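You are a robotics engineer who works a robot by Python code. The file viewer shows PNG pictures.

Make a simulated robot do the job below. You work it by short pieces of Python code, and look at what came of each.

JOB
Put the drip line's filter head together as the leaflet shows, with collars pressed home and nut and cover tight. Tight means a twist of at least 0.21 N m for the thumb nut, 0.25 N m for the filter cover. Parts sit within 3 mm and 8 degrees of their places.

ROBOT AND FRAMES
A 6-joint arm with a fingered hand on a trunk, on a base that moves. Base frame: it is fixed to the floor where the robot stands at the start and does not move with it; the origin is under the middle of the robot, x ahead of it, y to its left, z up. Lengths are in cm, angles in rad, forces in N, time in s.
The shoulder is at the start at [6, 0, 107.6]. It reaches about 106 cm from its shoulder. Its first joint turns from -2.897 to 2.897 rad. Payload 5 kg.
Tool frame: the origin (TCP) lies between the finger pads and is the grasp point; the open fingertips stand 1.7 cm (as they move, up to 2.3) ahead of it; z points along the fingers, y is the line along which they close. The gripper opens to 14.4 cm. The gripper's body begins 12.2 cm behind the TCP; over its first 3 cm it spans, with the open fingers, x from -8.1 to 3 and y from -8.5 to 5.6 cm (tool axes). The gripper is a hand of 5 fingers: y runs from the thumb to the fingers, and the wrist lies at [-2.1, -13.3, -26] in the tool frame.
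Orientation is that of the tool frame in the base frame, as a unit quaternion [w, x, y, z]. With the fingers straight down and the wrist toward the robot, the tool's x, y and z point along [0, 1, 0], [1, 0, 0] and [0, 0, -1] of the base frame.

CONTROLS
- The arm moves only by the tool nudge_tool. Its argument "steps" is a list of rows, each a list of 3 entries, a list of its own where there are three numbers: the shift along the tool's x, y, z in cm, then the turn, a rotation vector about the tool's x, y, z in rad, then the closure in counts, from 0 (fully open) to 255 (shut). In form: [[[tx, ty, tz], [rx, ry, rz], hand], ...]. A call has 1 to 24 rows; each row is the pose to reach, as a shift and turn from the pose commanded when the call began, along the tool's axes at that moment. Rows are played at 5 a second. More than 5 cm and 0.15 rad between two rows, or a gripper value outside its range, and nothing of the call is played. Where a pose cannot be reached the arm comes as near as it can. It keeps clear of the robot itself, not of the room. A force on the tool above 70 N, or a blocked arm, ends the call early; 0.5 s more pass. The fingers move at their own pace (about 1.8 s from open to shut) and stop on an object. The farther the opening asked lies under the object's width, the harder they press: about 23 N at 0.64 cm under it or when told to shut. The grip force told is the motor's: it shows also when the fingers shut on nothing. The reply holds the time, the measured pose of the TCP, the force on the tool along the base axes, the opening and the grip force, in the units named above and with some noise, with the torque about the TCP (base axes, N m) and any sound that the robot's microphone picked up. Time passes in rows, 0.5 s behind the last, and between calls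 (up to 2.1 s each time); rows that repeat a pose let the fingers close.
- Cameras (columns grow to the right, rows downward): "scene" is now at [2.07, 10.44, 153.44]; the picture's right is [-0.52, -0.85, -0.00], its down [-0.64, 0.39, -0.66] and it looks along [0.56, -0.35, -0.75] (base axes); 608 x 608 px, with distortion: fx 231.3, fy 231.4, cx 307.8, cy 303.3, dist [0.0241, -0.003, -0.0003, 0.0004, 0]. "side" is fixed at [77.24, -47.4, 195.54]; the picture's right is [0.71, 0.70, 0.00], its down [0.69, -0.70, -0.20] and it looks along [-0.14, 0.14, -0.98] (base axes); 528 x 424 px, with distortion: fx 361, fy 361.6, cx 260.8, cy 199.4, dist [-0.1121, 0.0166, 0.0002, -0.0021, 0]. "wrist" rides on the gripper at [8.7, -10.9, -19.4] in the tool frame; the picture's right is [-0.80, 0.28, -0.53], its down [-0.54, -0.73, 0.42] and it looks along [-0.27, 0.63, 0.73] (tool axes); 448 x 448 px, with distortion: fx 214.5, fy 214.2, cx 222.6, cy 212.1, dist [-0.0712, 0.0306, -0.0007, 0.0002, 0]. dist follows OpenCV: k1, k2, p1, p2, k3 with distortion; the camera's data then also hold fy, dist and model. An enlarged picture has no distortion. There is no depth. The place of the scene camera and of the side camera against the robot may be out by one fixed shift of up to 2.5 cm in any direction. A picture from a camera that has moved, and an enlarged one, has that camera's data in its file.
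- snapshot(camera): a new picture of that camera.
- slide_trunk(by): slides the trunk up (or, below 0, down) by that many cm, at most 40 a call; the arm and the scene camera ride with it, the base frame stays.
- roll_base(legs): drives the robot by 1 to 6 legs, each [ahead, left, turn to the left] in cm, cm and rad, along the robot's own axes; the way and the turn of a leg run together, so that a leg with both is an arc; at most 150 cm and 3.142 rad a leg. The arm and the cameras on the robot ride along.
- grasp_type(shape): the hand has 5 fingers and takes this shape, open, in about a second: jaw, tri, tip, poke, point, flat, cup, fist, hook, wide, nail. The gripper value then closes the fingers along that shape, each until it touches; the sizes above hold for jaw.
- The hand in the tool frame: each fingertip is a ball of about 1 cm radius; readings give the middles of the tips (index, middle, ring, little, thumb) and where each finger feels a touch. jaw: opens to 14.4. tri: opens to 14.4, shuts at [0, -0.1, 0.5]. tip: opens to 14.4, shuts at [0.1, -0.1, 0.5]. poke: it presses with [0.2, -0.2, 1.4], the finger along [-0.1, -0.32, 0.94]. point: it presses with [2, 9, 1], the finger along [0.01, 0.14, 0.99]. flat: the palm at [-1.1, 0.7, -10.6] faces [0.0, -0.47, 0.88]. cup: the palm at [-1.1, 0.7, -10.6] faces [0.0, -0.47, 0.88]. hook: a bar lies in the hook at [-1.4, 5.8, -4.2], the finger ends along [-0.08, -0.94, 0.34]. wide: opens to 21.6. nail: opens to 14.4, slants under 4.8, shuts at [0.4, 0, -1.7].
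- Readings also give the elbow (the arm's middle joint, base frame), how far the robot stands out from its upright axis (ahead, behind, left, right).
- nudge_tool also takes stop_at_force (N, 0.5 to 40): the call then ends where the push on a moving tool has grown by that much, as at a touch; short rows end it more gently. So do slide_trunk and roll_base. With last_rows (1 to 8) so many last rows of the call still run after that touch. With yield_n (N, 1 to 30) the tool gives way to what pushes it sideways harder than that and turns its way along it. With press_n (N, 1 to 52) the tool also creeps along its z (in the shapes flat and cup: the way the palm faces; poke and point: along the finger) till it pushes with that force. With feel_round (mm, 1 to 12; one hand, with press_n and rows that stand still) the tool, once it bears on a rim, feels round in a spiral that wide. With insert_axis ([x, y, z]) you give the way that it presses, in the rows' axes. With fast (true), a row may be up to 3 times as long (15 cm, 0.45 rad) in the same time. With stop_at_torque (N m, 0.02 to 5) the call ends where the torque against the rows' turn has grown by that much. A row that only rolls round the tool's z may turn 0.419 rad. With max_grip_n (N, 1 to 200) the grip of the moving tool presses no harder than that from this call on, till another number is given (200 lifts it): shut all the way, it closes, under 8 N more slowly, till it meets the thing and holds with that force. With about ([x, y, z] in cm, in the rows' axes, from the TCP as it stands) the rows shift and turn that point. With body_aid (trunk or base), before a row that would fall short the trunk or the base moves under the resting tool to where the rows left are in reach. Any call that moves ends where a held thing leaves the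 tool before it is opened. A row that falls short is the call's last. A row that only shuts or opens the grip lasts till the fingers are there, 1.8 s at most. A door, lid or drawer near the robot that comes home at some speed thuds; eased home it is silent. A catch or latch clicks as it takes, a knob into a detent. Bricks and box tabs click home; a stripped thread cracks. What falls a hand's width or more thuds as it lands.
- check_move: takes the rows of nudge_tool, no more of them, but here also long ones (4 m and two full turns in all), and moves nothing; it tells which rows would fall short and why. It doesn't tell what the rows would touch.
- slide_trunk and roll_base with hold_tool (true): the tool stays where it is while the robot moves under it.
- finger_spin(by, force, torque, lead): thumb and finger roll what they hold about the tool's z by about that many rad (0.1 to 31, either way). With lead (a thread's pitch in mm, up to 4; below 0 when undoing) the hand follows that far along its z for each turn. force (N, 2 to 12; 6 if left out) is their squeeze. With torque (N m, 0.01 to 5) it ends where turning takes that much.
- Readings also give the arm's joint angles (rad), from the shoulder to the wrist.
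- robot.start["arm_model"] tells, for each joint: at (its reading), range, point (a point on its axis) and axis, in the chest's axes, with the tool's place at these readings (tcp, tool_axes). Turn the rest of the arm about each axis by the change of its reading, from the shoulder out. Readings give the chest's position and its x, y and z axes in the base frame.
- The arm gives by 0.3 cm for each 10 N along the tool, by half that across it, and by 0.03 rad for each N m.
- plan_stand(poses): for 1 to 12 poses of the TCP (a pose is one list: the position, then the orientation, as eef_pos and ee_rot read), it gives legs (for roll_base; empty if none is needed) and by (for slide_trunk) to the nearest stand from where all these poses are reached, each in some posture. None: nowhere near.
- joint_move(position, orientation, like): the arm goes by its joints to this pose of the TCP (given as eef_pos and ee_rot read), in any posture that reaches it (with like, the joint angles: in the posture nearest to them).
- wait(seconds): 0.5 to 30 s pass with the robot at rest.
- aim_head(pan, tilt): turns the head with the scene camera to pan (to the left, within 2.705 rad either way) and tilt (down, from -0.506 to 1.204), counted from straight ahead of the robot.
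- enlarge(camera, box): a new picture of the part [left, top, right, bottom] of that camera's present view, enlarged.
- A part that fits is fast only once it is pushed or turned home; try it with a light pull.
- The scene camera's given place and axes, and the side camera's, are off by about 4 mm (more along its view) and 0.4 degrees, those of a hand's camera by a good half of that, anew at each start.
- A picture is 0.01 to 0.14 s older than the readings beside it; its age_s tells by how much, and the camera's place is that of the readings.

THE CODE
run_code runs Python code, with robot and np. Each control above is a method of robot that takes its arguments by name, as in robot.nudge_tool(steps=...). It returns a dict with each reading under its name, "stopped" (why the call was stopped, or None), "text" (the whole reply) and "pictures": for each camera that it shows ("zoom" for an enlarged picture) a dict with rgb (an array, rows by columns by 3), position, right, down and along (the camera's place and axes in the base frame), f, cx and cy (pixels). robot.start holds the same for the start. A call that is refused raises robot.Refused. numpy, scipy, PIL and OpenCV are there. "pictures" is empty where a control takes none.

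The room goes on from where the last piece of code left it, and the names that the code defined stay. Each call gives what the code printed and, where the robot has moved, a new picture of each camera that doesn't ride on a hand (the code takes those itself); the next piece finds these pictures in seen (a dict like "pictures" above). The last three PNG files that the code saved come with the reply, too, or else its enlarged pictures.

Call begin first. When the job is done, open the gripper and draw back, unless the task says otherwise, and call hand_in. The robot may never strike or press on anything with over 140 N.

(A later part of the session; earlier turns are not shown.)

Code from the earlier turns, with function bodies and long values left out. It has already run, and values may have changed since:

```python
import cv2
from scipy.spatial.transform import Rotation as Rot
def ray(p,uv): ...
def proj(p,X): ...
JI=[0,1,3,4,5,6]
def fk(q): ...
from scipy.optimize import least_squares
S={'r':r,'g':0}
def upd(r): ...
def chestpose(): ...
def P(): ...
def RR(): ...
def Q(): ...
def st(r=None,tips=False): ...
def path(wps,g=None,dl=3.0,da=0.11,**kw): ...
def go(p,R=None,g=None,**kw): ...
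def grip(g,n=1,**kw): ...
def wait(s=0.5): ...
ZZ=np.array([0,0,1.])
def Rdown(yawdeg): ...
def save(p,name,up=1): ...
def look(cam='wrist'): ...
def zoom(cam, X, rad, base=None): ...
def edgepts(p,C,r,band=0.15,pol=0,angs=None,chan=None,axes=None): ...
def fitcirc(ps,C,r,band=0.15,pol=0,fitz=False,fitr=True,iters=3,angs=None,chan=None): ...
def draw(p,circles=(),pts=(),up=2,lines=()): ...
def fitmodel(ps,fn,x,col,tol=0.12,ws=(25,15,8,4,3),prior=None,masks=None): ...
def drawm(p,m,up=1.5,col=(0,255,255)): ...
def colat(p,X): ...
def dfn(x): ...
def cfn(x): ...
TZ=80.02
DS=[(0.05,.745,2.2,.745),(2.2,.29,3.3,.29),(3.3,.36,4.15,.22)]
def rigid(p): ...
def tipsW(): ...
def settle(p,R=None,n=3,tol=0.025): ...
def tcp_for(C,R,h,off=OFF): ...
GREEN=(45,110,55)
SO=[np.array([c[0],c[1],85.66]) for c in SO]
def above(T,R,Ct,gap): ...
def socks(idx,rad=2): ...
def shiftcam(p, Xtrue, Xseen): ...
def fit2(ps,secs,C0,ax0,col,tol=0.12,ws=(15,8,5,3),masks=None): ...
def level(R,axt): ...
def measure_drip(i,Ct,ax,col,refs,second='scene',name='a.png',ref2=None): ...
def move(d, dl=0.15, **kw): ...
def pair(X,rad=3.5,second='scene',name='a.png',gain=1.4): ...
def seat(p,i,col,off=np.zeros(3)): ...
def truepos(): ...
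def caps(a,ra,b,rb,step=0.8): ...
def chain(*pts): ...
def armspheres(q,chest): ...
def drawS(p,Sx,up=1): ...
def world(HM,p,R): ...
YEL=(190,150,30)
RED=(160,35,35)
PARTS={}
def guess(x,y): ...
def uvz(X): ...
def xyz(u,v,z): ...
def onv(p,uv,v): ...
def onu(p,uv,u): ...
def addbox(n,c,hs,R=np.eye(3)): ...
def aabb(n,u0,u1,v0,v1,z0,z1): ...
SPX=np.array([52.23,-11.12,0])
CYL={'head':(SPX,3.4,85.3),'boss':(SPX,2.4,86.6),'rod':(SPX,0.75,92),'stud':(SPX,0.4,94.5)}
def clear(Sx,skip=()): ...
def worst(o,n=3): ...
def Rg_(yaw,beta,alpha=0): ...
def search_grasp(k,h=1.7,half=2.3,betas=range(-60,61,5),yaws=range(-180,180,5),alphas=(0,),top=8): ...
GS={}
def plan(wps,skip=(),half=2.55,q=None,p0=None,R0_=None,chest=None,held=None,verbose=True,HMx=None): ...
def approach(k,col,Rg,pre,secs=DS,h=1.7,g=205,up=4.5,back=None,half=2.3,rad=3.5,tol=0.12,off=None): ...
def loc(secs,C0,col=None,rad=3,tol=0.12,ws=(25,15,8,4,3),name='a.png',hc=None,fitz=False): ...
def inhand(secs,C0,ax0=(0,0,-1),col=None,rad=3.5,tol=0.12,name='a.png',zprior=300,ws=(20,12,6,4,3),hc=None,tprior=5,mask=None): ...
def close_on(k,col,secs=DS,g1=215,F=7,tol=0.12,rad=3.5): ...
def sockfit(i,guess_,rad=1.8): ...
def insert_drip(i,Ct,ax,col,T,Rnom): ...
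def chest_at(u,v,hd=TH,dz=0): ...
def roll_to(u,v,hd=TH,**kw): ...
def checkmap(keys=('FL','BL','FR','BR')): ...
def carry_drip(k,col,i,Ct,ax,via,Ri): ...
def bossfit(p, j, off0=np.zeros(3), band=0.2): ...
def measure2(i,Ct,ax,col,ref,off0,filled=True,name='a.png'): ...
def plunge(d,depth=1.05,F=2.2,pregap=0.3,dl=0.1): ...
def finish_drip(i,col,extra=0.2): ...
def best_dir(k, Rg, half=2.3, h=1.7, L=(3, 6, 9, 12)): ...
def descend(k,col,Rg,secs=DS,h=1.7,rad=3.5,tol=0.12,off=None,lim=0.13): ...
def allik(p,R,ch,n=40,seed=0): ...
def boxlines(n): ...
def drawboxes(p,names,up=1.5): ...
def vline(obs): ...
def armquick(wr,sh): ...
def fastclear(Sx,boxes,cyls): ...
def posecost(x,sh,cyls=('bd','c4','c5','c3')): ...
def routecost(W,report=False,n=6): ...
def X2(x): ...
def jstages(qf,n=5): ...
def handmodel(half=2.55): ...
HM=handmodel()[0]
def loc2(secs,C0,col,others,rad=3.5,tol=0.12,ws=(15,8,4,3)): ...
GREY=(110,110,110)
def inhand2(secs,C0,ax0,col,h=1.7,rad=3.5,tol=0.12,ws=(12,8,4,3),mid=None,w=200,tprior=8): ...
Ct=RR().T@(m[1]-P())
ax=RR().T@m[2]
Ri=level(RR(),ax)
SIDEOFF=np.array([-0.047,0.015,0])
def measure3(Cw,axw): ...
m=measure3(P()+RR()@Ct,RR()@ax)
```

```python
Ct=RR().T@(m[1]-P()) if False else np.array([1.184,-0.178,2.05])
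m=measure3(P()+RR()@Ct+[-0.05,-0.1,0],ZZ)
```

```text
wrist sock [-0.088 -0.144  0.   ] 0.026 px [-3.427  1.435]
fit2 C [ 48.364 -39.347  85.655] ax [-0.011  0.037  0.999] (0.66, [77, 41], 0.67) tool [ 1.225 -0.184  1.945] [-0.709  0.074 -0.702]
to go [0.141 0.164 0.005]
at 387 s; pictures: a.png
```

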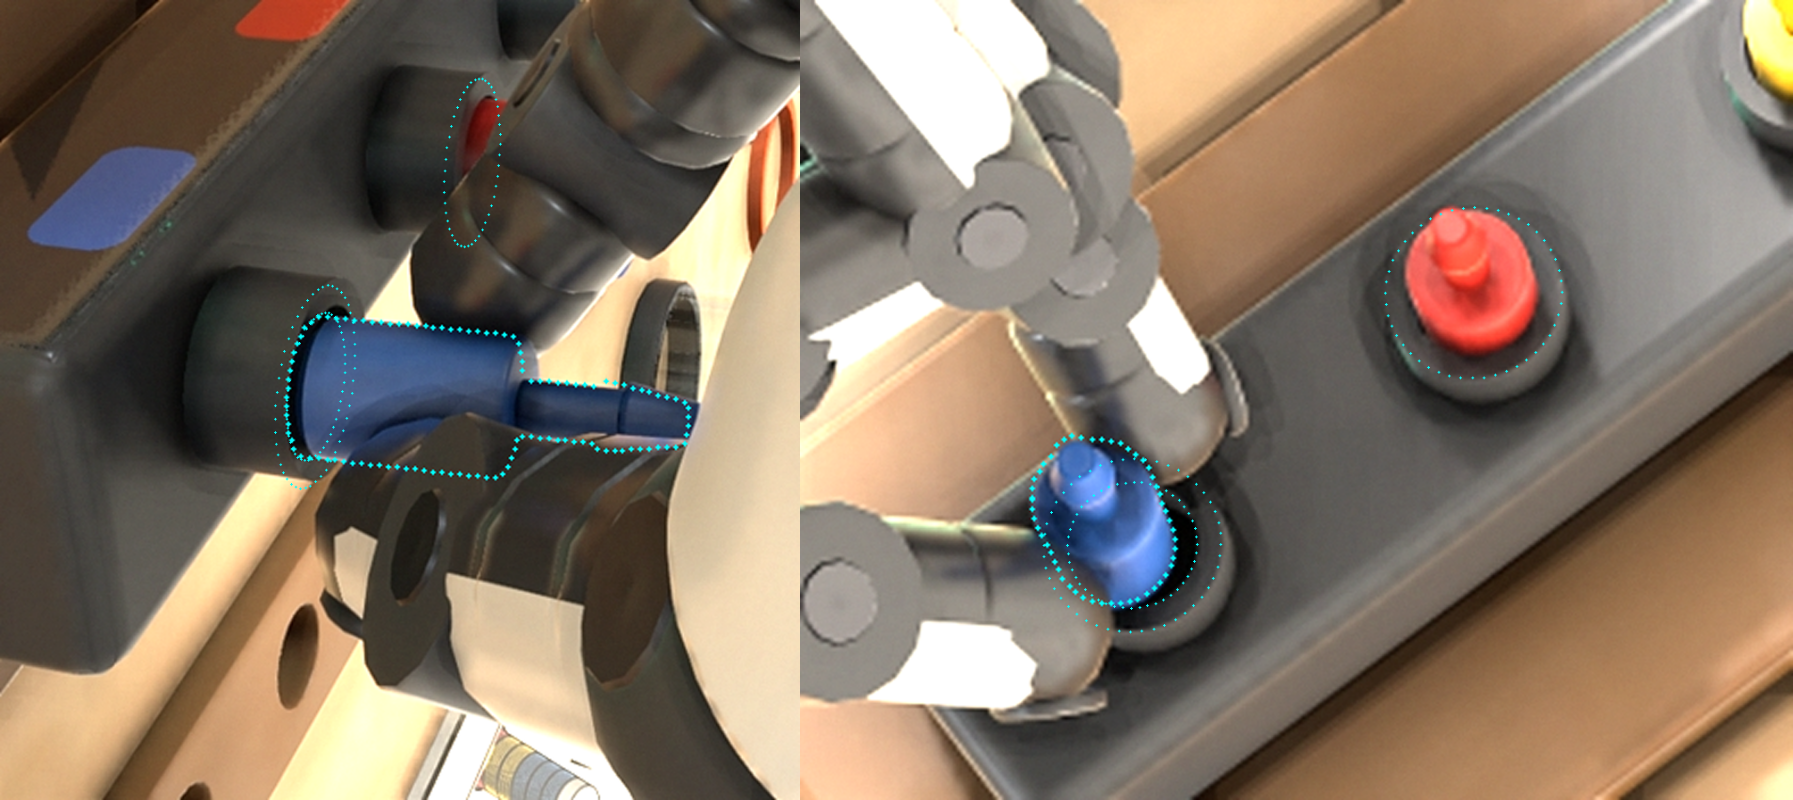

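```python
def sidefit(Cw):
    p3=shiftcam(zoom('side',(SO[4]+SO[3])/2+[0,0,1],4),SO[3],SO[3]+SIDEOFF)
    fn=lambda x:(DS,np.r_[x[:2],Cw[2]],Rot.from_rotvec([x[2],x[3],0]).apply(ZZ));x0=np.r_[Cw[:2],0,0]
    x,e=fitmodel([p3],fn,x0,(35,62,115),0.13,ws=(15,8,5,3),prior=lambda y:(y-x0)*3);m=fn(x);print('side: to go',SO[4]-m[1],m[2],e)
    S['im']=draw(dict(p3,rgb=drawm(dict(p3,rgb=np.clip(p3['rgb']*1.8,0,255).astype(np.uint8)),m,1)),[(SO[4],.795)],up=2);return m
move([0,0,0.15],dl=0.2);move([0.13,0.15,0],dl=0.2);wait(.5);st()
for it in range(3):
    m=sidefit(P()+RR()@Ct);d=SO[4]-m[1]
    if np.linalg.norm(d[:2])<0.06: break
    move([d[0],d[1],0],dl=0.2);wait(.5)
r=move([0,0,-1.15],dl=0.1,stop_at_force=2.6);print(r['stopped']);wait(.5);st();print('depth',85.66-(P()+RR()@Ct)[2])
_=pair(SO[4]+[0,0,1],second='side')
```

```text
t 388.0 p [47.97, -39.19, 88.04] q [0.376, -0.138, 0.913, 0.077] F [0.24, -0.09, 0.22] T [0.0, 0.01, -0.01] w 0.65 gf 6.4 stop None
    {'touch': [[-0.04, 0.66, 0.7], None, None, None, [-0.1, -0.83, 0.62]]}
side: to go [-0.01   0.031 -0.089] [-0.011  0.005  1.   ] (0.03, [38], 0.9)
None
t 391.3 p [47.93, -39.14, 86.81] q [0.377, -0.138, 0.913, 0.077] F [0.04, 0.33, 1.58] T [0.02, 0.01, 0.02] w 0.63 gf 6.7 stop None
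    {'touch': [[0.13, 0.72, 0.72], None, None, None, [0.02, -0.85, 0.62]]}
depth 1.1395377061991354
at 391 s; pictures: scene, side, a.png
```

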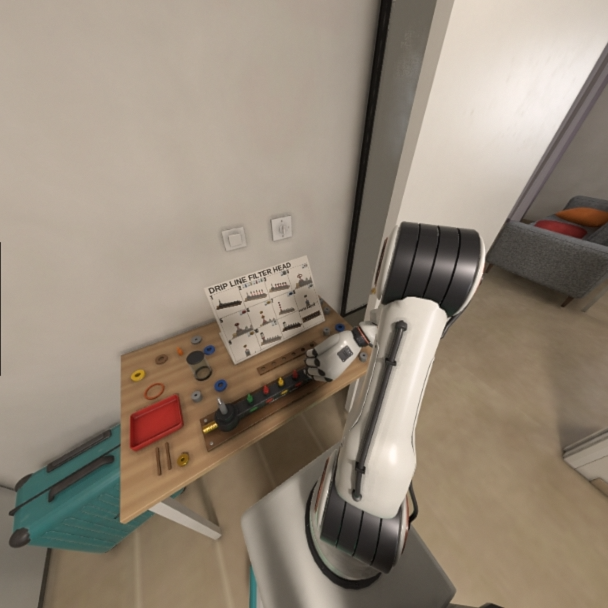

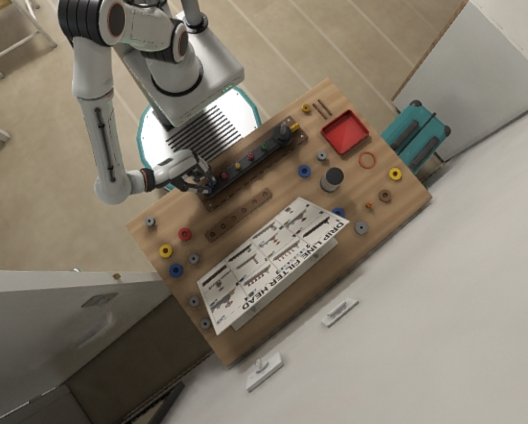

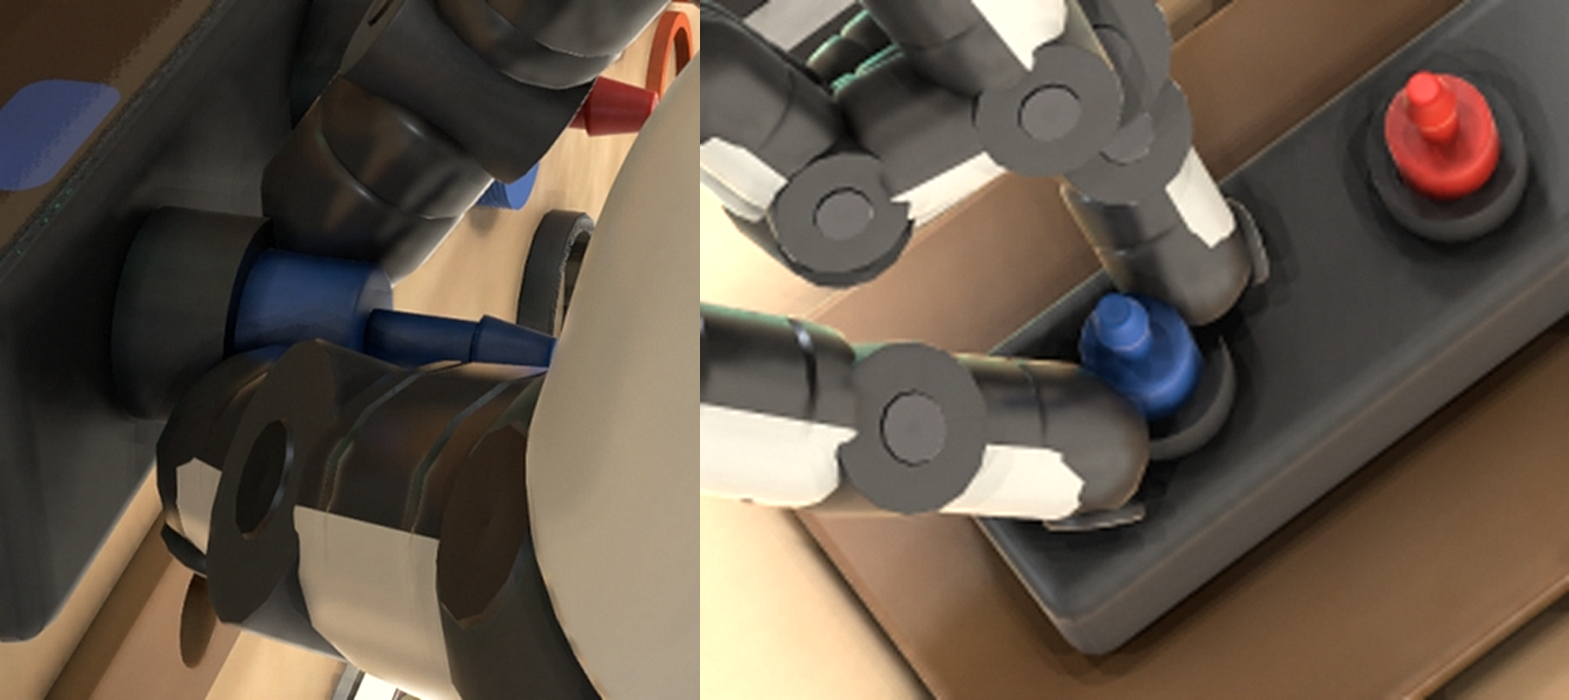

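```python
grip(210,2);r=move([0,0,6],dl=0.8,stop_at_force=5);wait(.5);st()
CYL['d4']=(SO[4],0.75,86.7);CYL['d4n']=(SO[4],0.37,88.7)
wp=[(P()+xyz(-2,4,2),Rg_(95,-45))]
if plan(wp): path(wp);wait(.5)
b=look();pw=zoom('wrist',SO[2]+[0,0,1],11,b)
save(np.clip(draw(pw,[(s_+[0,0,1.0],0.745) for s_ in SO],up=2)*1.4,0,255).astype(np.uint8),'a.png')
cols=[GREEN,RED,YEL,RED,(35,62,115)]
for i in range(5):
    p=zoom('wrist',SO[i]+[0,0,1],3,b);off,e=bossfit(p,i);print(i,off,seat(shiftcam(p,SO[i],SO[i]+off),i,cols[i]))
```

```text
t 396.4 p [47.84, -39.18, 92.92] q [0.376, -0.138, 0.913, 0.077] F [0.04, -0.33, 0.15] T [-0.01, -0.02, 0.01] w 2.54 gf 0.0 stop None
0 ok  err 0.0 step 0.10 J6 1.61 marg 0.12 hand [('d4n', 3.4), ('d3n', 3.9), ('d4', 5.4)] arm [('door', 17.9), ('handle', 18.6)] [ 0.92 -0.03  2.45 -1.76 -1.61  0.13]
0 [0.065 0.091 0.   ] (np.float64(84.51839879202238), (1.5, [126], 0.58))
1 [0.085 0.091 0.   ] (np.float64(84.49366441208097), (1.5, [141], 0.47))
2 [0.095 0.09  0.   ] (np.float64(84.5399903374979), (3.5, [152], 0.13))
3 [0.104 0.087 0.   ] (np.float64(84.52348318022081), (1.71, [139], 0.44))
4 [0.105 0.094 0.   ] (np.float64(84.51463864473244), (3.0, [144], 0.18))
at 399 s; pictures: scene, side, a.png
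```

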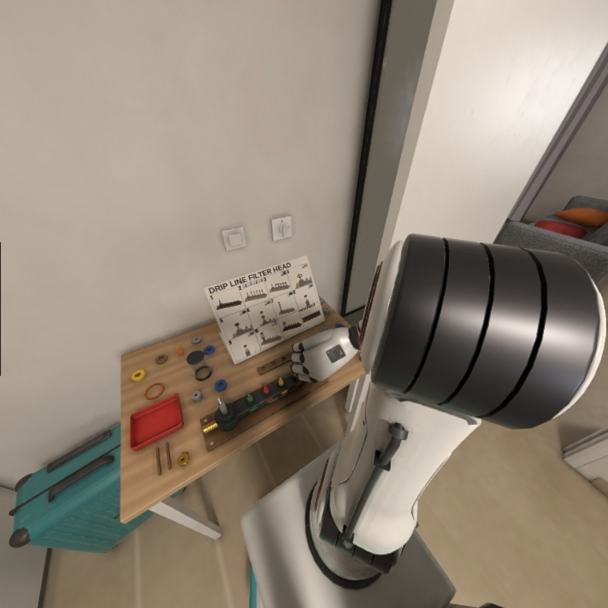

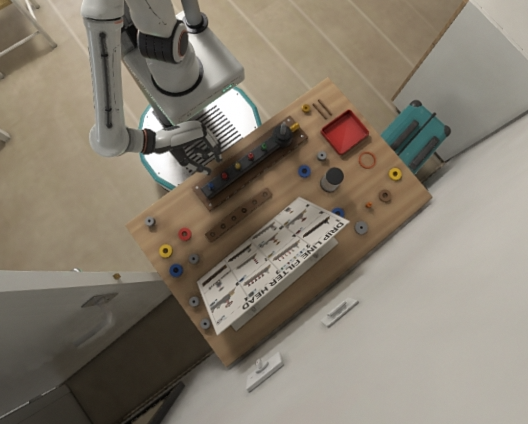

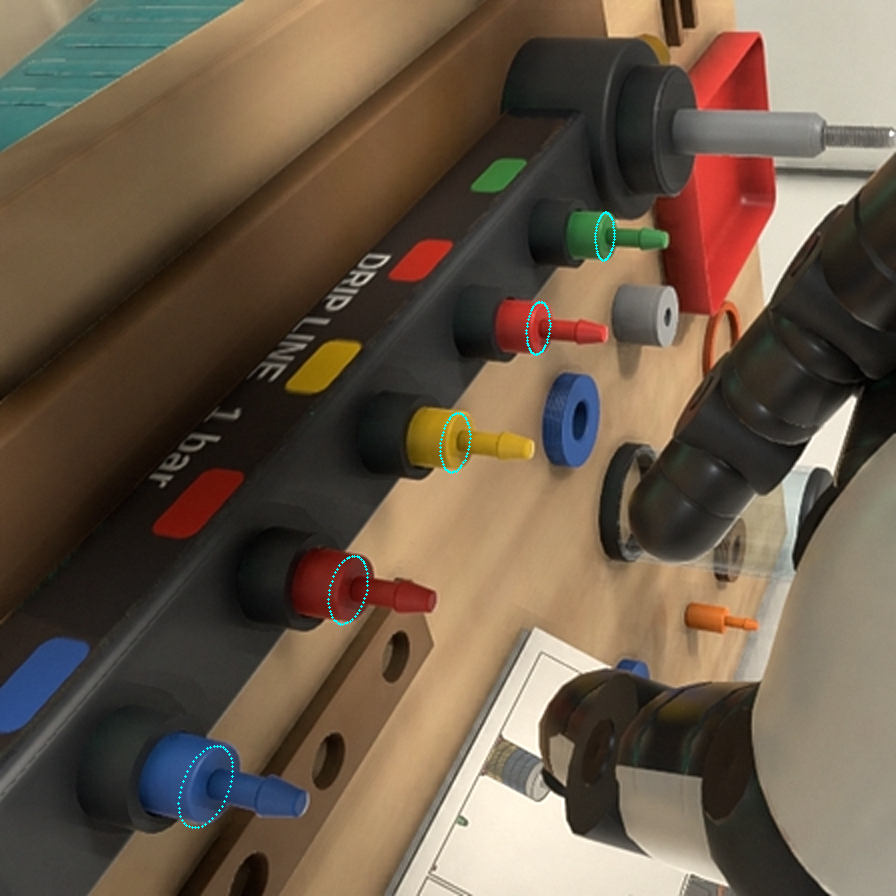

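```python
pS=zoom('wrist',SPX+[0,0,89],6.5,b);off,e=bossfit(zoom('wrist',SO[0],3,b),0);pS=shiftcam(pS,SO[0],SO[0]+off)
circ=[(SPX+[0,0,z],r_) for z,r_ in [(85.2,3.3),(85.2,2.4),(86.5,2.4),(86.5,0.72),(91.7,0.72),(92,0.55),(94.44,0.38)]]
save(np.clip(draw(pS,circ,up=2)*1.4,0,255).astype(np.uint8),'a.png')
for k in ('c4','c5'): CYL[k]=(PARTS[k],1.45,TZ+2.3)
for k in ('c1','c2','c3','c4','c5'):
    GS[k]=search_grasp(k,h=1.4,half=3.0,yaws=range(-70,131,10),betas=range(-40,41,10))
    print(k,uvz(PARTS[k]))
    for lim in (0,10,20,30,40):
        c=[g for g in GS[k] if abs(g[2])<=lim];c.sort(key=lambda g:-g[0]);print('  ',lim,[(round(float(g[0]),1),)+g[1:3] for g in c[:7]],c[0][4])
```

```text
c1 [66.06   2.331 80.02 ]
   0 [(0.9, 120, 0), (0.6, 130, 0), (0.5, -50, 0), (0.5, 110, 0), (0.4, -30, 0), (0.4, -40, 0), (0.3, -60, 0)] [('tray', 0.9), ('cover', 1.3), ('b1', 2.1)]
   10 [(1.4, 130, -10), (1.1, 120, -10), (1.0, -50, 10), (0.9, 120, 0), (0.6, 130, 0), (0.6, 110, -10), (0.6, -40, 10)] [('cover', 1.4), ('tray', 1.6), ('b1', 2.4)]
   20 [(1.7, 130, -20), (1.4, 130, -10), (1.2, 120, -20), (1.1, 120, -10), (1.0, -50, 10), (0.9, 120, 0), (0.8, -20, -20)] [('cover', 1.7), ('tray', 1.7), ('b1', 2.1)]
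   30 [(1.7, 130, -20), (1.7, 130, -30), (1.4, 130, -10), (1.3, 120, -30), (1.2, 120, -20), (1.1, -10, -30), (1.1, 120, -10)] [('cover', 1.7), ('tray', 1.7), ('b1', 2.1)]
   40 [(1.7, 130, -20), (1.7, 130, -30), (1.4, 130, -40), (1.4, 130, -10), (1.3, 120, -30), (1.2, 120, -20), (1.1, -10, -30)] [('cover', 1.7), ('tray', 1.7), ('b1', 2.1)]
c2 [ 49.226 -54.589  80.02 ]
   0 [(2.8, -70, 0), (2.8, -60, 0), (2.8, -50, 0), (2.8, -40, 0), (2.8, -30, 0), (2.8, -20, 0), (2.8, -10, 0)] [('table', 2.8), ('y2', 6.1), ('rd', 9.0)]
   10 [(2.8, -70, 10), (2.8, -60, 10), (2.8, -50, 10), (2.8, -40, 10), (2.8, -30, 10), (2.8, -20, 10), (2.8, -10, 10)] [('table', 2.8), ('y2', 6.2), ('rd', 9.0)]
   20 [(2.8, -70, 10), (2.8, -60, 10), (2.8, -50, 10), (2.8, -40, 10), (2.8, -30, 10), (2.8, -20, 10), (2.8, -10, 10)] [('table', 2.8), ('y2', 6.2), ('rd', 9.0)]
   30 [(2.8, -70, 10), (2.8, -60, 10), (2.8, -50, 10), (2.8, -40, 10), (2.8, -30, 10), (2.8, -20, 10), (2.8, -10, 10)] [('table', 2.8), ('y2', 6.2), ('rd', 9.0)]
   40 [(2.8, -70, 10), (2.8, -60, 10), (2.8, -50, 10), (2.8, -40, 10), (2.8, -30, 10), (2.8, -20, 10), (2.8, -10, 10)] [('table', 2.8), ('y2', 6.2), ('rd', 9.0)]
c3 [ 67.259 -50.13   80.02 ]
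   0 [(2.3, -50, 0), (2.3, 130, 0), (2.0, -40, 0), (1.8, -60, 0), (1.8, 120, 0), (1.8, 20, 0), (1.8, -30, 0)] [('leaflet', 2.3), ('b3', 2.4), ('rd', 2.5)]
   10 [(2.4, -50, 10), (2.3, -50, 0), (2.3, 130, 0), (2.2, -50, -10), (2.1, -40, 10), (2.0, 30, -10), (2.0, -40, 0)] [('b3', 2.4), ('rd', 2.4), ('leaflet', 2.4)]
   20 [(2.4, -50, 10), (2.3, -50, 0), (2.3, 130, 0), (2.2, -50, 20), (2.2, -50, -10), (2.1, -40, 10), (2.0, 30, -10)] [('b3', 2.4), ('rd', 2.4), ('leaflet', 2.4)]
   30 [(2.4, -50, 10), (2.3, -50, 0), (2.3, 130, 0), (2.2, -50, 20), (2.2, -50, -10), (2.1, -40, 10), (2.0, 30, -10)] [('b3', 2.4), ('rd', 2.4), ('leaflet', 2.4)]
   40 [(2.4, -50, 10), (2.3, -50, 0), (2.3, 130, 0), (2.2, -50, 20), (2.2, -50, -10), (2.1, -40, 10), (2.0, 30, -10)] [('b3', 2.4), ('rd', 2.4), ('leaflet', 2.4)]
c4 [ 77.8   -57.978  80.02 ]
   0 [(1.1, -20, 0), (1.0, -30, 0), (0.6, -10, 0), (0.3, -40, 0), (-0.4, -50, 0), (-1.1, -60, 0), (-1.4, -70, 0)] [('c5', 1.1), ('leaflet', 1.7), ('table', 2.8)]
   10 [(1.1, -20, 0), (1.0, -30, 10), (1.0, -30, 0), (0.6, -40, 10), (0.6, -10, 0), (0.3, -40, 0), (-0.0, -50, 10)] [('c5', 1.1), ('leaflet', 1.7), ('table', 2.8)]
   20 [(1.1, -20, 0), (1.0, -30, 10), (1.0, -30, 0), (0.9, 50, 20), (0.6, -40, 10), (0.6, -10, 0), (0.3, -40, 0)] [('c5', 1.1), ('leaflet', 1.7), ('table', 2.8)]
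   30 [(1.1, -20, 0), (1.0, -30, 10), (1.0, -30, 0), (0.9, 50, 20), (0.6, -40, 10), (0.6, -10, 0), (0.3, -40, 0)] [('c5', 1.1), ('leaflet', 1.7), ('table', 2.8)]
   40 [(1.1, -20, 0), (1.0, -30, 10), (1.0, -30, 0), (0.9, 50, 20), (0.6, -40, 10), (0.6, -10, 0), (0.3, -40, 0)] [('c5', 1.1), ('leaflet', 1.7), ('table', 2.8)]
c5 [ 85.106 -59.185  80.02 ]
   0 [(2.4, 50, 0), (2.1, 60, 0), (1.8, 70, 0), (1.4, 80, 0), (1.0, -30, 0), (1.0, 90, 0), (1.0, 0, 0)] [('foot', 2.4), ('leaflet', 2.5), ('handle', 2.8)]
   10 [(2.8, 40, 10), (2.4, 50, 10), (2.4, 50, 0), (2.2, 60, 10), (2.1, 60, 0), (2.0, 70, 10), (1.9, 80, 10)] [('table', 2.8), ('foot', 2.8), ('c4', 3.7)]
   20 [(2.8, 40, 10), (2.8, 40, 20), (2.7, 30, 20), (2.4, 50, 10), (2.4, 50, 20), (2.4, 50, 0), (2.2, 60, 10)] [('table', 2.8), ('foot', 2.8), ('c4', 3.7)]
   30 [(2.8, 40, 10), (2.8, 40, 20), (2.7, 30, 20), (2.6, 40, 30), (2.6, 30, 30), (2.6, 20, 30), (2.4, 50, 10)] [('table', 2.8), ('foot', 2.8), ('c4', 3.7)]
   40 [(2.8, 40, 10), (2.8, 40, 20), (2.7, 30, 20), (2.6, 40, 30), (2.6, 30, 30), (2.6, 20, 30), (2.4, 50, 10)] [('table', 2.8), ('foot', 2.8), ('c4', 3.7)]
at 399 s; pictures: a.png
```

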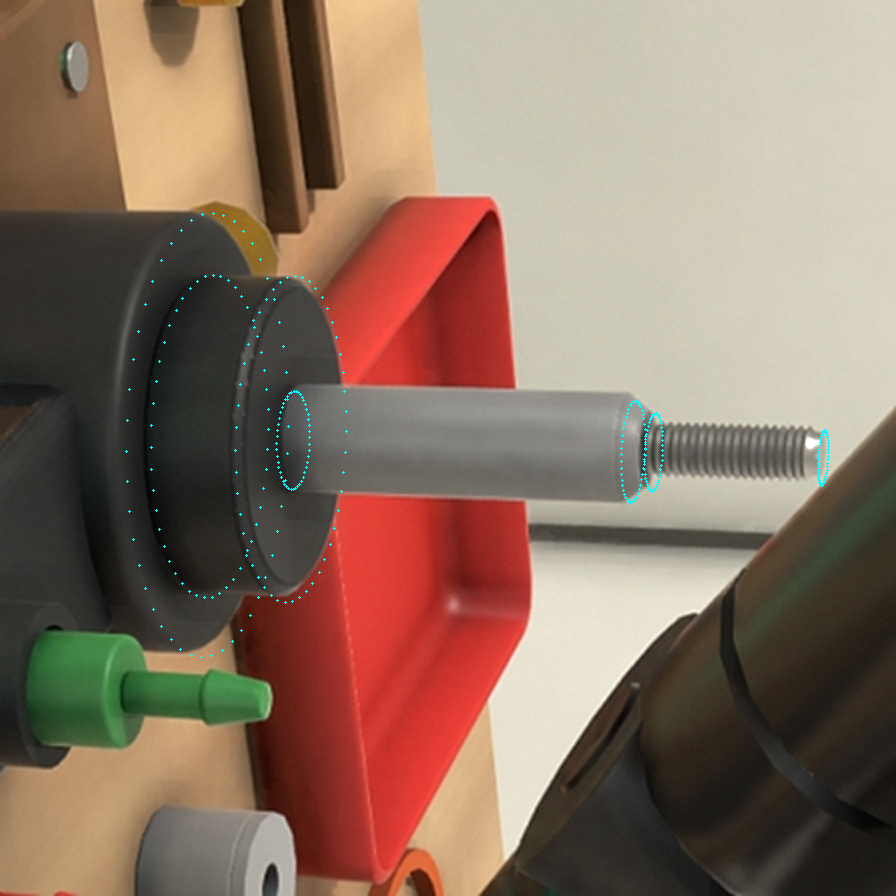

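```python
CYL.update(head=(SPX,3.3,85.2),boss=(SPX,2.4,86.5),rod=(SPX,0.8,92))
tests=[('c2',PARTS['c2'],10),('c3',PARTS['c3'],20),('c4',PARTS['c4'],-20),('c5',PARTS['c5'],50),('s4',SO[4],15),('s2',SO[2],15),('s0',SO[0],15)]
for bs in [(11,-19,0),(11,-19,-12),(14,-14,-12)]:
    ch=chest_at(bs[0],bs[1],dz=bs[2]);print(bs)
    for nm,C,yaw in tests:
        R=Rdown(yaw);p=tcp_for(C,R,1.4);print('  ',nm,[(q.round(1)[JI],worst(clear(armspheres(q,ch)),1)) for q in allik(p,R,ch,14)])
```

```text
(11, -19, 0)
   c2 [(array([ 1.1,  0.4,  2.1, -1.9, -1. ,  1.2]), [('handle', 12.1)]), (array([ 1.1,  0.4,  2.1,  0.7,  0.9, -2.4]), [('handle', 12.1)])]
   c3 [(array([ 0.8,  0.6,  1.7,  0.7,  0.9, -2.2]), [('door', 2.4)]), (array([ 0.8,  0.6,  1.7, -2. , -0.9,  1.5]), [('door', 2.4)])]
   c4 [(array([ 0.7,  0.7,  1.5, -2.3, -0.5,  2.1]), [('door', 2.9)]), (array([ 0.7,  0.7,  1.5,  0.7,  0.5, -1.2]), [('door', 2.9)])]
   c5 []
   s4 [(array([ 0.7, -0. ,  2.5, -1.9, -0.8,  1.4]), [('d4n', 21.3)]), (array([ 0.7, -0. ,  2.5,  0.9,  0.8, -2.2]), [('d4n', 21.3)])]
   s2 []
   s0 []
(11, -19, -12)
   c2 [(array([ 1.1,  0.2,  2. , -2. , -1.2,  1.6]), [('handle', 12.1)]), (array([ 1.1,  0.2,  2. ,  0.5,  1.2, -2.2]), [('handle', 12.1)])]
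   c3 [(array([ 0.8,  0.4,  1.7,  0.5,  1.1, -2. ]), [('door', 2.4)]), (array([ 0.8,  0.4,  1.7, -2.1, -1.1,  1.7]), [('door', 2.4)])]
   c4 [(array([ 0.7,  0.6,  1.5, -2.4, -0.7,  2.5]), [('door', 2.9)]), (array([ 0.7,  0.6,  1.5,  0.4,  0.7, -1. ]), [('door', 2.9)])]
   c5 []
   s4 [(array([ 0.7, -0.3,  2.4, -2.1, -1. ,  1.9]), [('d4n', 21.3)]), (array([ 0.7, -0.3,  2.4,  0.5,  1. , -1.8]), [('d4n', 21.3)])]
   s2 [(array([ 0.4, -0.4,  2.5,  0.5,  0.8, -1.5]), [('d3n', 20.4)]), (array([ 0.4, -0.4,  2.5, -2.2, -0.8,  2.1]), [('d3n', 20.4)])]
   s0 [(array([-0. , -0.5,  2.5,  0.3,  0.6, -0.9]), [('stud', 19.5)]), (array([-0. , -0.5,  2.5, -2.5, -0.6,  2.6]), [('stud', 19.5)])]
(14, -14, -12)
   c2 [(array([ 1.2,  0.3,  1.9, -2. , -1.3,  1.6]), [('handle', 12.1)]), (array([ 1.2,  0.3,  1.9,  0.4,  1.3, -2.3]), [('handle', 12.1)])]
   c3 [(array([ 0.9,  0.5,  1.6,  0.4,  1.2, -2.1]), [('door', 2.4)]), (array([ 0.9,  0.5,  1.6, -2.1, -1.2,  1.7]), [('door', 2.4)])]
   c4 [(array([ 0.8,  0.6,  1.4, -2.4, -0.7,  2.4]), [('door', 2.9)]), (array([ 0.8,  0.6,  1.4,  0.4,  0.7, -1.1]), [('door', 2.9)])]
   c5 []
   s4 [(array([ 0.9, -0.2,  2.3, -2.1, -1.1,  1.8]), [('table', 20.1)]), (array([ 0.9, -0.2,  2.3,  0.5,  1.1, -2. ]), [('table', 20.1)])]
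   s2 [(array([ 0.6, -0.4,  2.5,  0.5,  1. , -1.7]), [('table', 20.1)]), (array([ 0.6, -0.4,  2.5, -2.1, -1. ,  2. ]), [('table', 20.1)])]
   s0 []
at 399 s; pictures: none, as the robot has not moved
```

```python
wp=[(P()+[0,0,8],None),(xyz(58,-30,118),Rg_(60,-35))]
if plan(wp): path(wp)
pf=xyz(58,-30,118);Rf=Rdown(10)
qf=[q for q in allik(pf,Rf,chestpose(),20) if q[5]>0][0];print(Q(),qf)
def sweep(qf):
    q0=Q();cm={};cp,cR=chestpose()
    for t in np.linspace(0,1,25):
        q=q0+(qf-q0)*t;p_,R_,_=fk(q);o=clear(np.vstack([world(HM,cp+cR@p_,cR@R_),armspheres(q,(cp,cR))]))
        for k,v in o.items(): cm[k]=min(cm.get(k,99),v)
    print(worst(cm));return min(cm.values())
if sweep(qf)>8: print(jstages(qf,5))
st(tips=True)
```

```text
0 ok  err 0.0 step 0.07 J6 1.67 marg 0.14 hand [('d4n', 6.9), ('d3n', 7.1), ('d2n', 7.9)] arm [('door', 24.2), ('handle', 25.7)] [ 0.92 -0.19  2.37 -1.7  -1.82  0.41]
1 ok  err 0.0 step 0.11 J6 1.43 marg 0.21 hand [('d4n', 14.4), ('d3n', 14.5), ('d2n', 14.9)] arm [('door', 24.7), ('handle', 29.6)] [ 0.66 -0.43  2.12 -1.88 -1.43  1.29]
[ 0.7   -0.422  0.     2.168 -1.82  -1.48   1.166] [ 0.534 -0.325  0.     1.948  0.157  1.309 -1.343]
[('door', 9.0), ('latch', 23.7), ('handle', 23.9)]
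0.2 [0.663, -0.401, 0.0, 2.124, -1.428, -0.918, 0.667] None
0.4 [0.63, -0.382, 0.0, 2.079, -1.03, -0.361, 0.161] None
0.8 [0.562, -0.346, 0.0, 1.995, -0.241, 0.75, -0.836] None
1.0 [0.529, -0.326, 0.0, 1.951, 0.159, 1.302, -1.342] None
True
t 408.2 p [53.65, -37.3, 118.03] q [0.003, 0.641, 0.768, -0.001] F [0.3, 0.0, -0.8] T [0.0, -0.01, -0.02] w 2.54 gf 0.0 stop None
    tips [[0.04, 2.26, 0.55], [-1.13, -0.47, -6.73], [-3.51, -1.04, -7.96], [-5.24, -1.12, -8.8], [-0.01, -2.39, 0.49]] J [0.529, -0.326, 0.0, 1.951, 0.159, 1.302, -1.342]
at 408 s; pictures: scene, side
```

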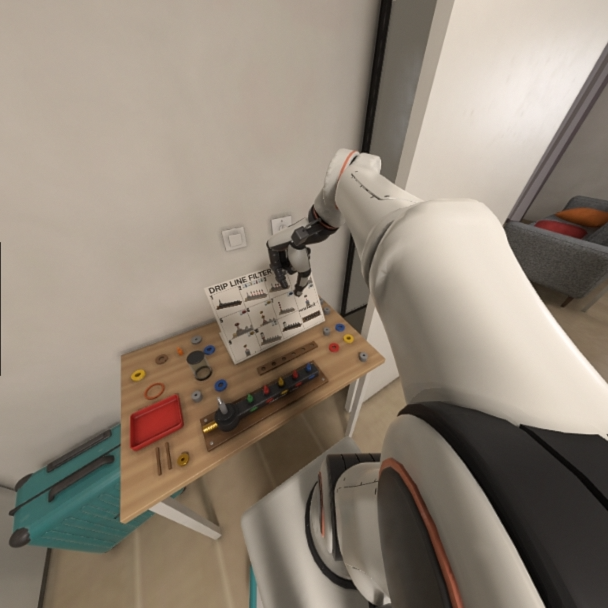

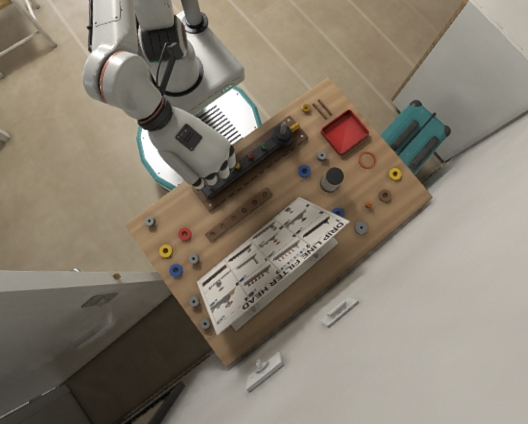

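```python
upd(robot.slide_trunk(by=-18));roll_to(10,-16);upd(robot.aim_head(pan=-0.4,tilt=0.65));wait(.5);st(tips=True);checkmap()
CS=[(0,1.40,2.3,1.40)]
Rg=Rdown(10);tg=tcp_for(PARTS['c2'],Rg,1.4)
print(approach('c2',GREY,Rg,[(tg+[0,0,14],Rg)],secs=CS,h=1.4,g=182,up=4.0,half=3.0,tol=0.05));st(tips=True)
```

```text
[7.37, -16.76, -0.127] [  9.492 -15.656   0.   ] None [7.69, -16.94, 89.62]
t 413.5 p [52.89, -33.81, 99.95] q [0.001, 0.641, 0.767, 0.0] F [-0.09, -0.07, 0.23] T [-0.03, -0.02, 0.0] w 2.54 gf 0.1 stop None
    tips [[0.04, 2.26, 0.55], [-1.13, -0.47, -6.73], [-3.51, -1.04, -7.96], [-5.24, -1.12, -8.8], [-0.01, -2.39, 0.49]] J [0.531, -0.326, 0.0, 1.951, 0.161, 1.304, -1.342]
screw offsets {'FR': array([-0.03 , -0.044,  0.   ]), 'BR': array([-0.035, -0.019,  0.   ])}
loc [ 41.674 -60.41   80.02 ] (0.5, [134], 0.86)
loc [ 41.611 -60.446  80.02 ] (0.5, [149], 0.88)
  offset in tool [0.045 0.021 0.13 ]
loc [ 41.55  -60.573  80.02 ] (0.51, [145], 0.84)
  offset in tool [0.033 0.11  0.01 ]
True
t 424.5 p [41.43, -60.7, 81.93] q [-0.001, 0.643, 0.766, 0.001] F [-0.26, -0.11, 0.53] T [0.02, 0.01, 0.02] w 3.93 gf 0.2 stop None
    tips [[-0.03, 3.04, 0.64], [-1.13, -0.47, -6.73], [-3.51, -1.04, -7.96], [-5.11, -1.18, -8.79], [-0.03, -3.16, 0.51]] J [1.131, 0.216, 0.0, 1.829, 0.356, 1.318, -2.14]
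at 425 s; pictures: scene, side, a.png
```

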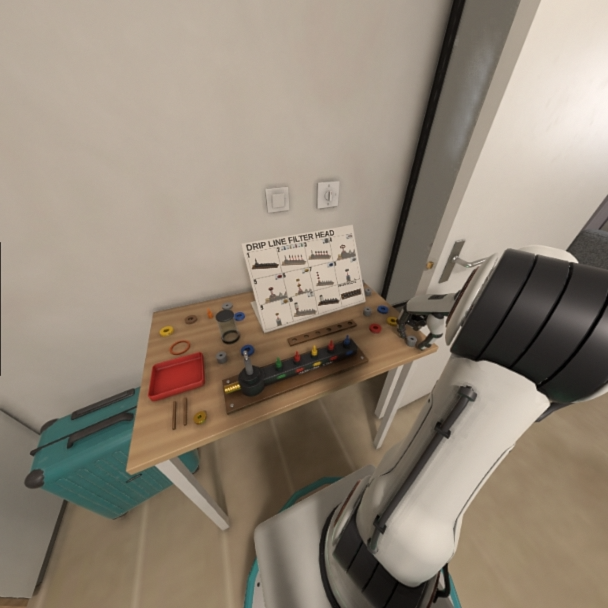

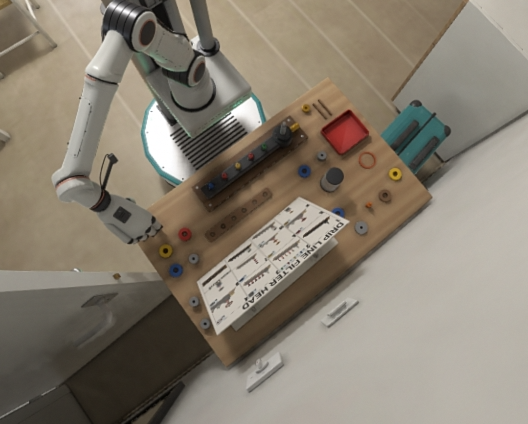

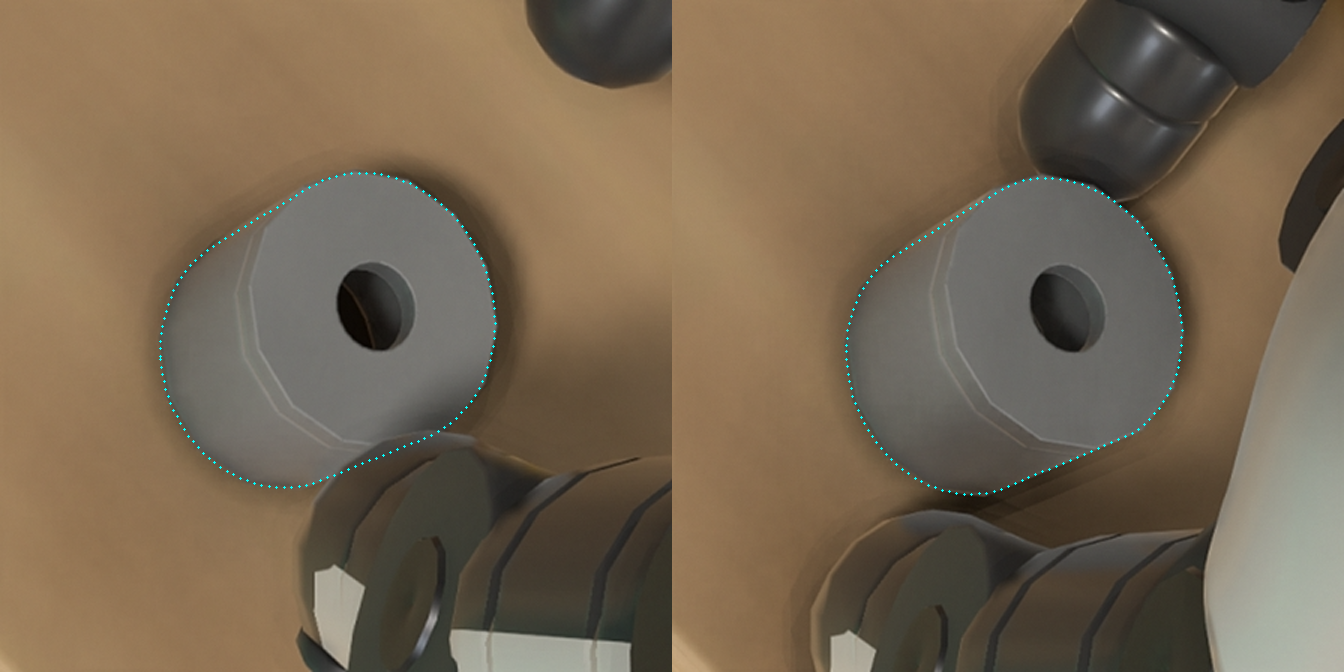

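```python
def holefit(t,C,ax,z,r0,band=0.12,pol=1):
    # circle of radius r0 in the part's plane at height z; returns its centre
    e1=np.cross([0,1.,0],ax);e1/=np.linalg.norm(e1);e2=np.cross(ax,e1);c=C+ax*z;r=r0
    for it in range(3):
        uv=edgepts(t,c,r,band,pol,axes=(e1,e2));X=[]
        for q in uv:
            o,d=ray(t,q);x=o+d*((c-o)@ax)/(d@ax);X.append([(x-c)@e1,(x-c)@e2])
        X=np.array(X);s=least_squares(lambda y:np.linalg.norm(X-y[:2],axis=1)-y[2],[0,0,r],loss='cauchy',f_scale=0.02)
        c=c+s.x[0]*e1+s.x[1]*e2;r=s.x[2]
    return c,r
def nozzle(p,i,col):
    # dripper standing in socket i: fit lean about its foot
    off,e=bossfit(p,i)
    fn=lambda x:([(1.25,.745,2.2,.745)]+DS[1:],np.array([SO[i][0]+off[0]+x[2],SO[i][1]+off[1]+x[3],84.5]),Rot.from_rotvec([x[0],x[1],0]).apply(ZZ))
    x,e2=fitmodel([p],fn,[0,0,0,0],col,ws=(15,8,4),prior=lambda y:y*[3,3,30,30]);m=fn(x);tip=m[1]+m[2]*4.15
    print('  boss off',off[:2],round(e,3),'nozzle tip off',(tip-SO[i]-off)[:2],e2);return SO[i]+off,tip,draw(dict(p,rgb=drawm(dict(p,rgb=np.clip(p['rgb']*1.5,0,255).astype(np.uint8)),m,1)),[(SO[i]+off,1.09)],up=1.5)
cols=[GREEN,RED,YEL,RED,(35,62,115)]
def carry_collar(k,i,Ct,ax,via,Ri,gap=6.0):
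    CYL.pop(k,None);held=np.array([np.r_[Ct+ax*1.2,1.6]])
    wp=via+[(above(SO[i],Ri,Ct,gap+4),Ri),(above(SO[i],Ri,Ct,gap),Ri)]
    if not plan(wp+[(above(SO[i],Ri,Ct,-1),Ri)],skip=('so%d'%i,'d%d'%i,'d%dn'%i,'bar'),half=2.3,held=held,verbose=False):
        plan(wp+[(above(SO[i],Ri,Ct,-1),Ri)],skip=('so%d'%i,'d%d'%i,'d%dn'%i,'bar'),half=2.3,held=held);print('NOT RUN');return None
    r=path(wp[:-1],dl=2.5)
    if r['stopped']: return None
    go(*wp[-1],dl=1.2);wait(.5);st(tips=True)
    Ct,ax=inhand(CS,Ct,ax,GREY,name=None,tol=0.05,tprior=30);im1=S['im'];hc,hr=holefit(S['lastt'],Ct,ax,2.3,0.45);print('  hole',hc,round(hr,3),'vs outline',Ct+ax*2.3)
    p=rigid(zoom('wrist',SO[i]+[0,0,1],2.8));T,tip,im2=nozzle(p,i,cols[i])
    p2=zoom('scene',SO[i]+[0,0,4],6)
    save(np.hstack([im1,im2,cv2.resize(p2['rgb'],(672,672))]),'a.png',0.9);return Ct,ax,T,tip
Ct,ax=close_on('c2',GREY,secs=CS,g1=192,F=10,tol=0.05);save(S['im'],'b.png')
if S['r']['grasp_force']>4 and S['r']['gripper_width']>1.8:
    move([0,0,2.5],dl=0.7);Ri=Rdown(12)
    out=carry_collar('c2',4,Ct,ax,[(P()+[0,0,13],None)],Ri)
```

```text
t 427.2 p [41.53, -60.52, 81.9] q [-0.001, 0.643, 0.766, 0.001] F [0.03, 0.28, 0.14] T [-0.02, -0.01, 0.05] w 2.75 gf 10.6 stop None
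    {'touch': [[-0.07, 1.43, 0.58], None, None, None, [0.13, -1.24, 0.47]], "joints allow a turn about the tool's z of": [0.873, -0.873]}
    tips [[-0.02, 2.2, 0.53], [-1.19, -0.5, -8.08], [-3.51, -0.86, -9.02], [-5.31, -0.88, -9.77], [0.02, -2.14, 0.39]] J [1.131, 0.218, 0.0, 1.831, 0.356, 1.318, -2.14]
inhand C [0.062 0.094 1.91 ] ax [-0.016  0.029 -0.999] tilt deg 2.0 (0.55, [111], 0.75)
t 433.7 p [48.36, -39.44, 93.35] q [-0.003, 0.629, 0.777, 0.001] F [0.19, -0.11, -0.12] T [0.03, 0.01, 0.01] w 2.72 gf 10.2 stop None
    {'touch': [[-0.15, 1.37, 0.48], None, None, None, [0.11, -1.33, 0.47]]}
    tips [[-0.02, 2.2, 0.53], [-1.16, -0.32, -8.51], [-3.64, -0.63, -9.28], [-5.31, -0.8, -10.03], [0.02, -2.14, 0.39]] J [0.749, -0.286, 0.0, 2.077, 0.272, 1.309, -1.677]
inhand C [0.072 0.069 1.908] ax [-0.04   0.063 -0.997] tilt deg 4.6 (0.54, [110], 0.81)
  hole [ 0.045  0.127 -0.394] 0.468 vs outline [-0.02   0.213 -0.386]
  boss off [0.051 0.009] 0.009 nozzle tip off [0.038 0.005] (0.5, [121], 0.7)
at 434 s; pictures: scene, side, b.png, a.png
```

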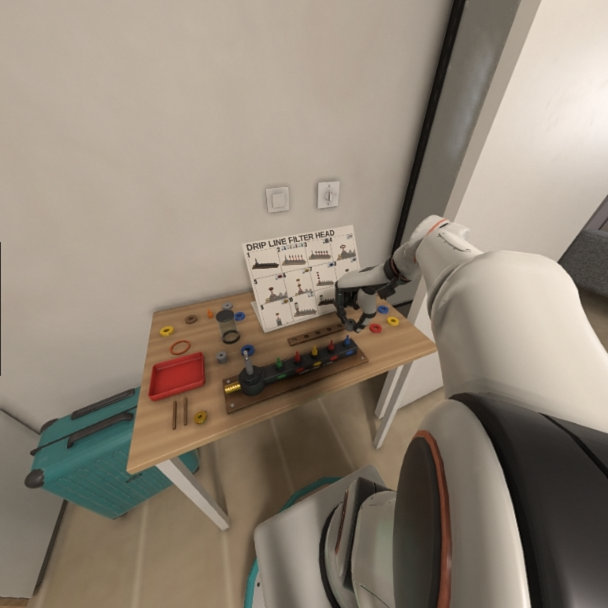

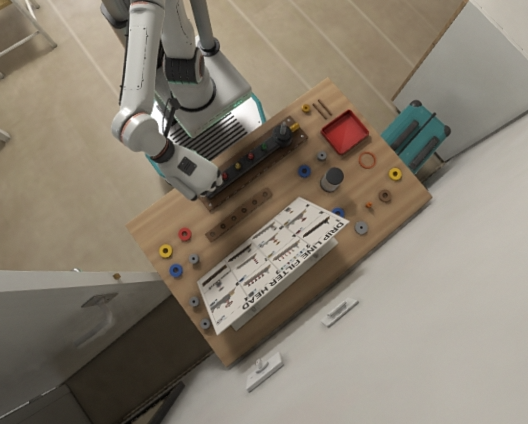

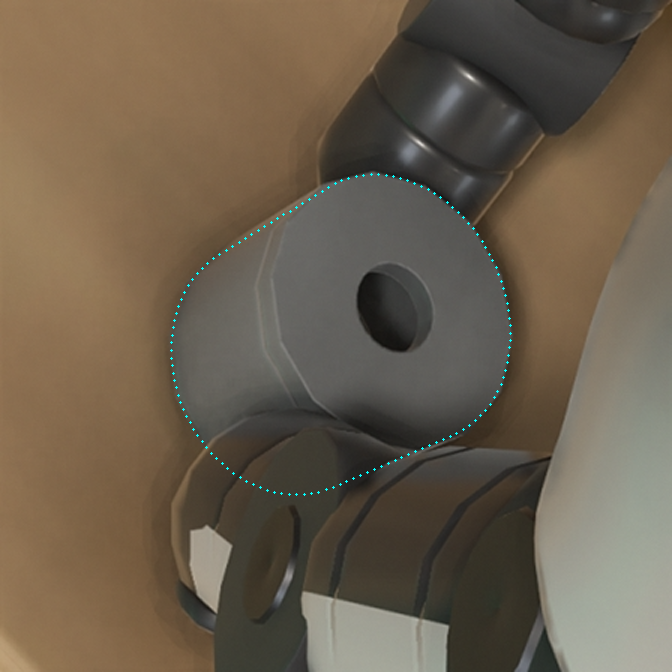

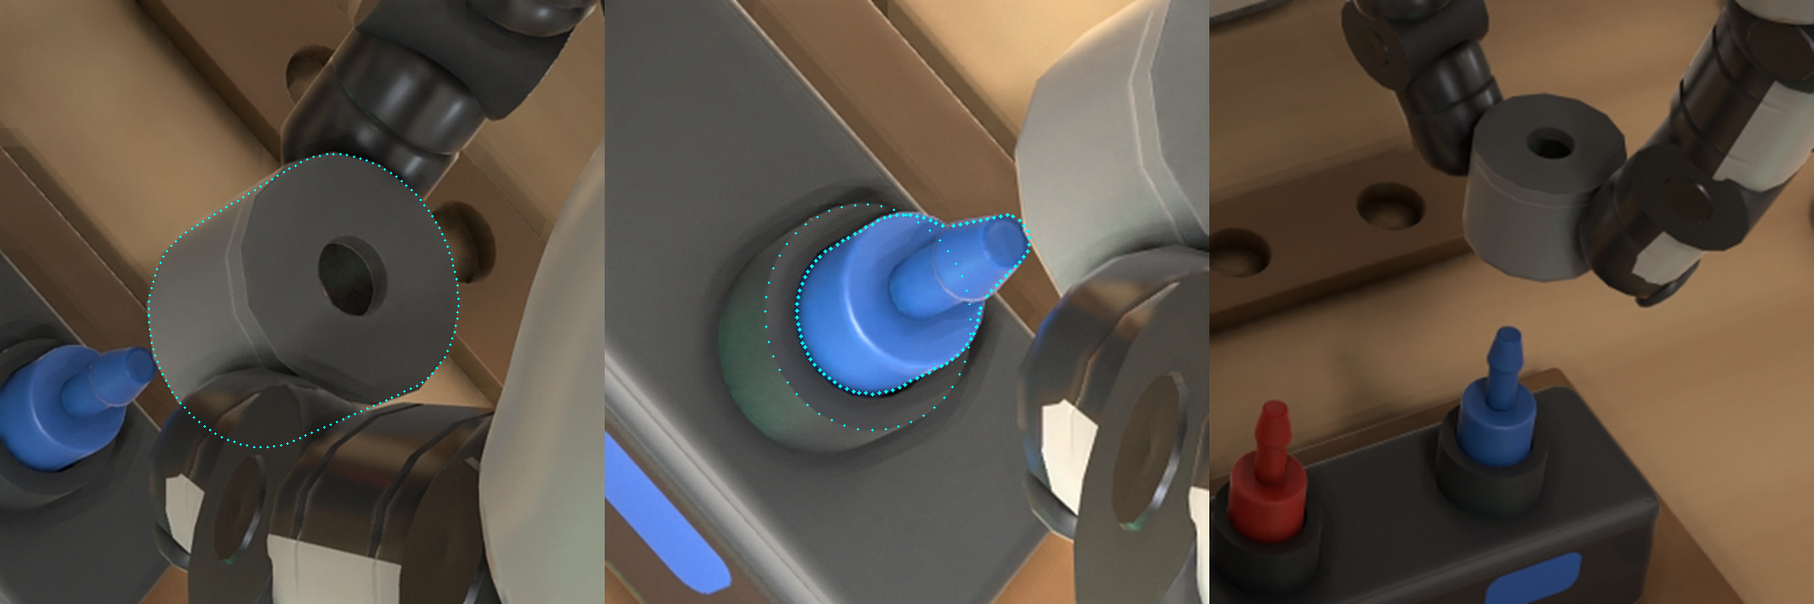

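```python
def collar_axis(Ct,ax):
    hc,hr=holefit(S['lastt'],Ct,ax,2.3,0.46);a=hc-Ct;return Ct,a/np.linalg.norm(a)
Ct,ax,T,tip=out;Ct,ax=collar_axis(Ct,ax);print(Ct,ax)
Ri=level(Ri,ax)
def lower_collar(T,Ri,Ct,F=3):
    tg=above(T,Ri,Ct,3.4);go(tg,Ri,dl=0.7);settle(tg,None,n=2,tol=0.07)
    tg=above(T,Ri,Ct,1.35);r=go(tg,None,dl=0.25,stop_at_force=F)
    if not r['stopped']:
        e=tg-P();print('  xy err',e[:2])
        if np.linalg.norm(e[:2])>0.07: move([e[0],e[1],0],dl=0.2)
        r=move([0,0,-2.6],dl=0.12,stop_at_force=F)
    print(r['stopped']);wait(.5);st();gap=(P()+RR()@Ct)[2]-T[2];print('  collar foot over boss top',round(gap,2),'xy',(P()+RR()@Ct-T)[:2]);return gap
gap=lower_collar(T,Ri,Ct)
_=pair(T+[0,0,1])
```

```text
[0.072 0.069 1.908] [-0.012  0.025 -1.   ]
  xy err [-0.038 -0.007]
stopped in row 15: the force on the tool changed by as much as was asked; the commanded pose now lies on the row's line, as far along as the tool got
t 442.2 p [48.46, -39.5, 87.48] q [0.01, 0.631, 0.776, 0.003] F [-0.41, 0.26, 1.27] T [0.0, 0.04, 0.01] w 2.77 gf 9.9 stop None
    {'touch': [[-0.1, 1.5, 0.49], None, None, None, [0.11, -1.18, 0.32]]}
  collar foot over boss top -0.09 xy [-0.006 -0.256]
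at 442 s; pictures: scene, side, a.png
```

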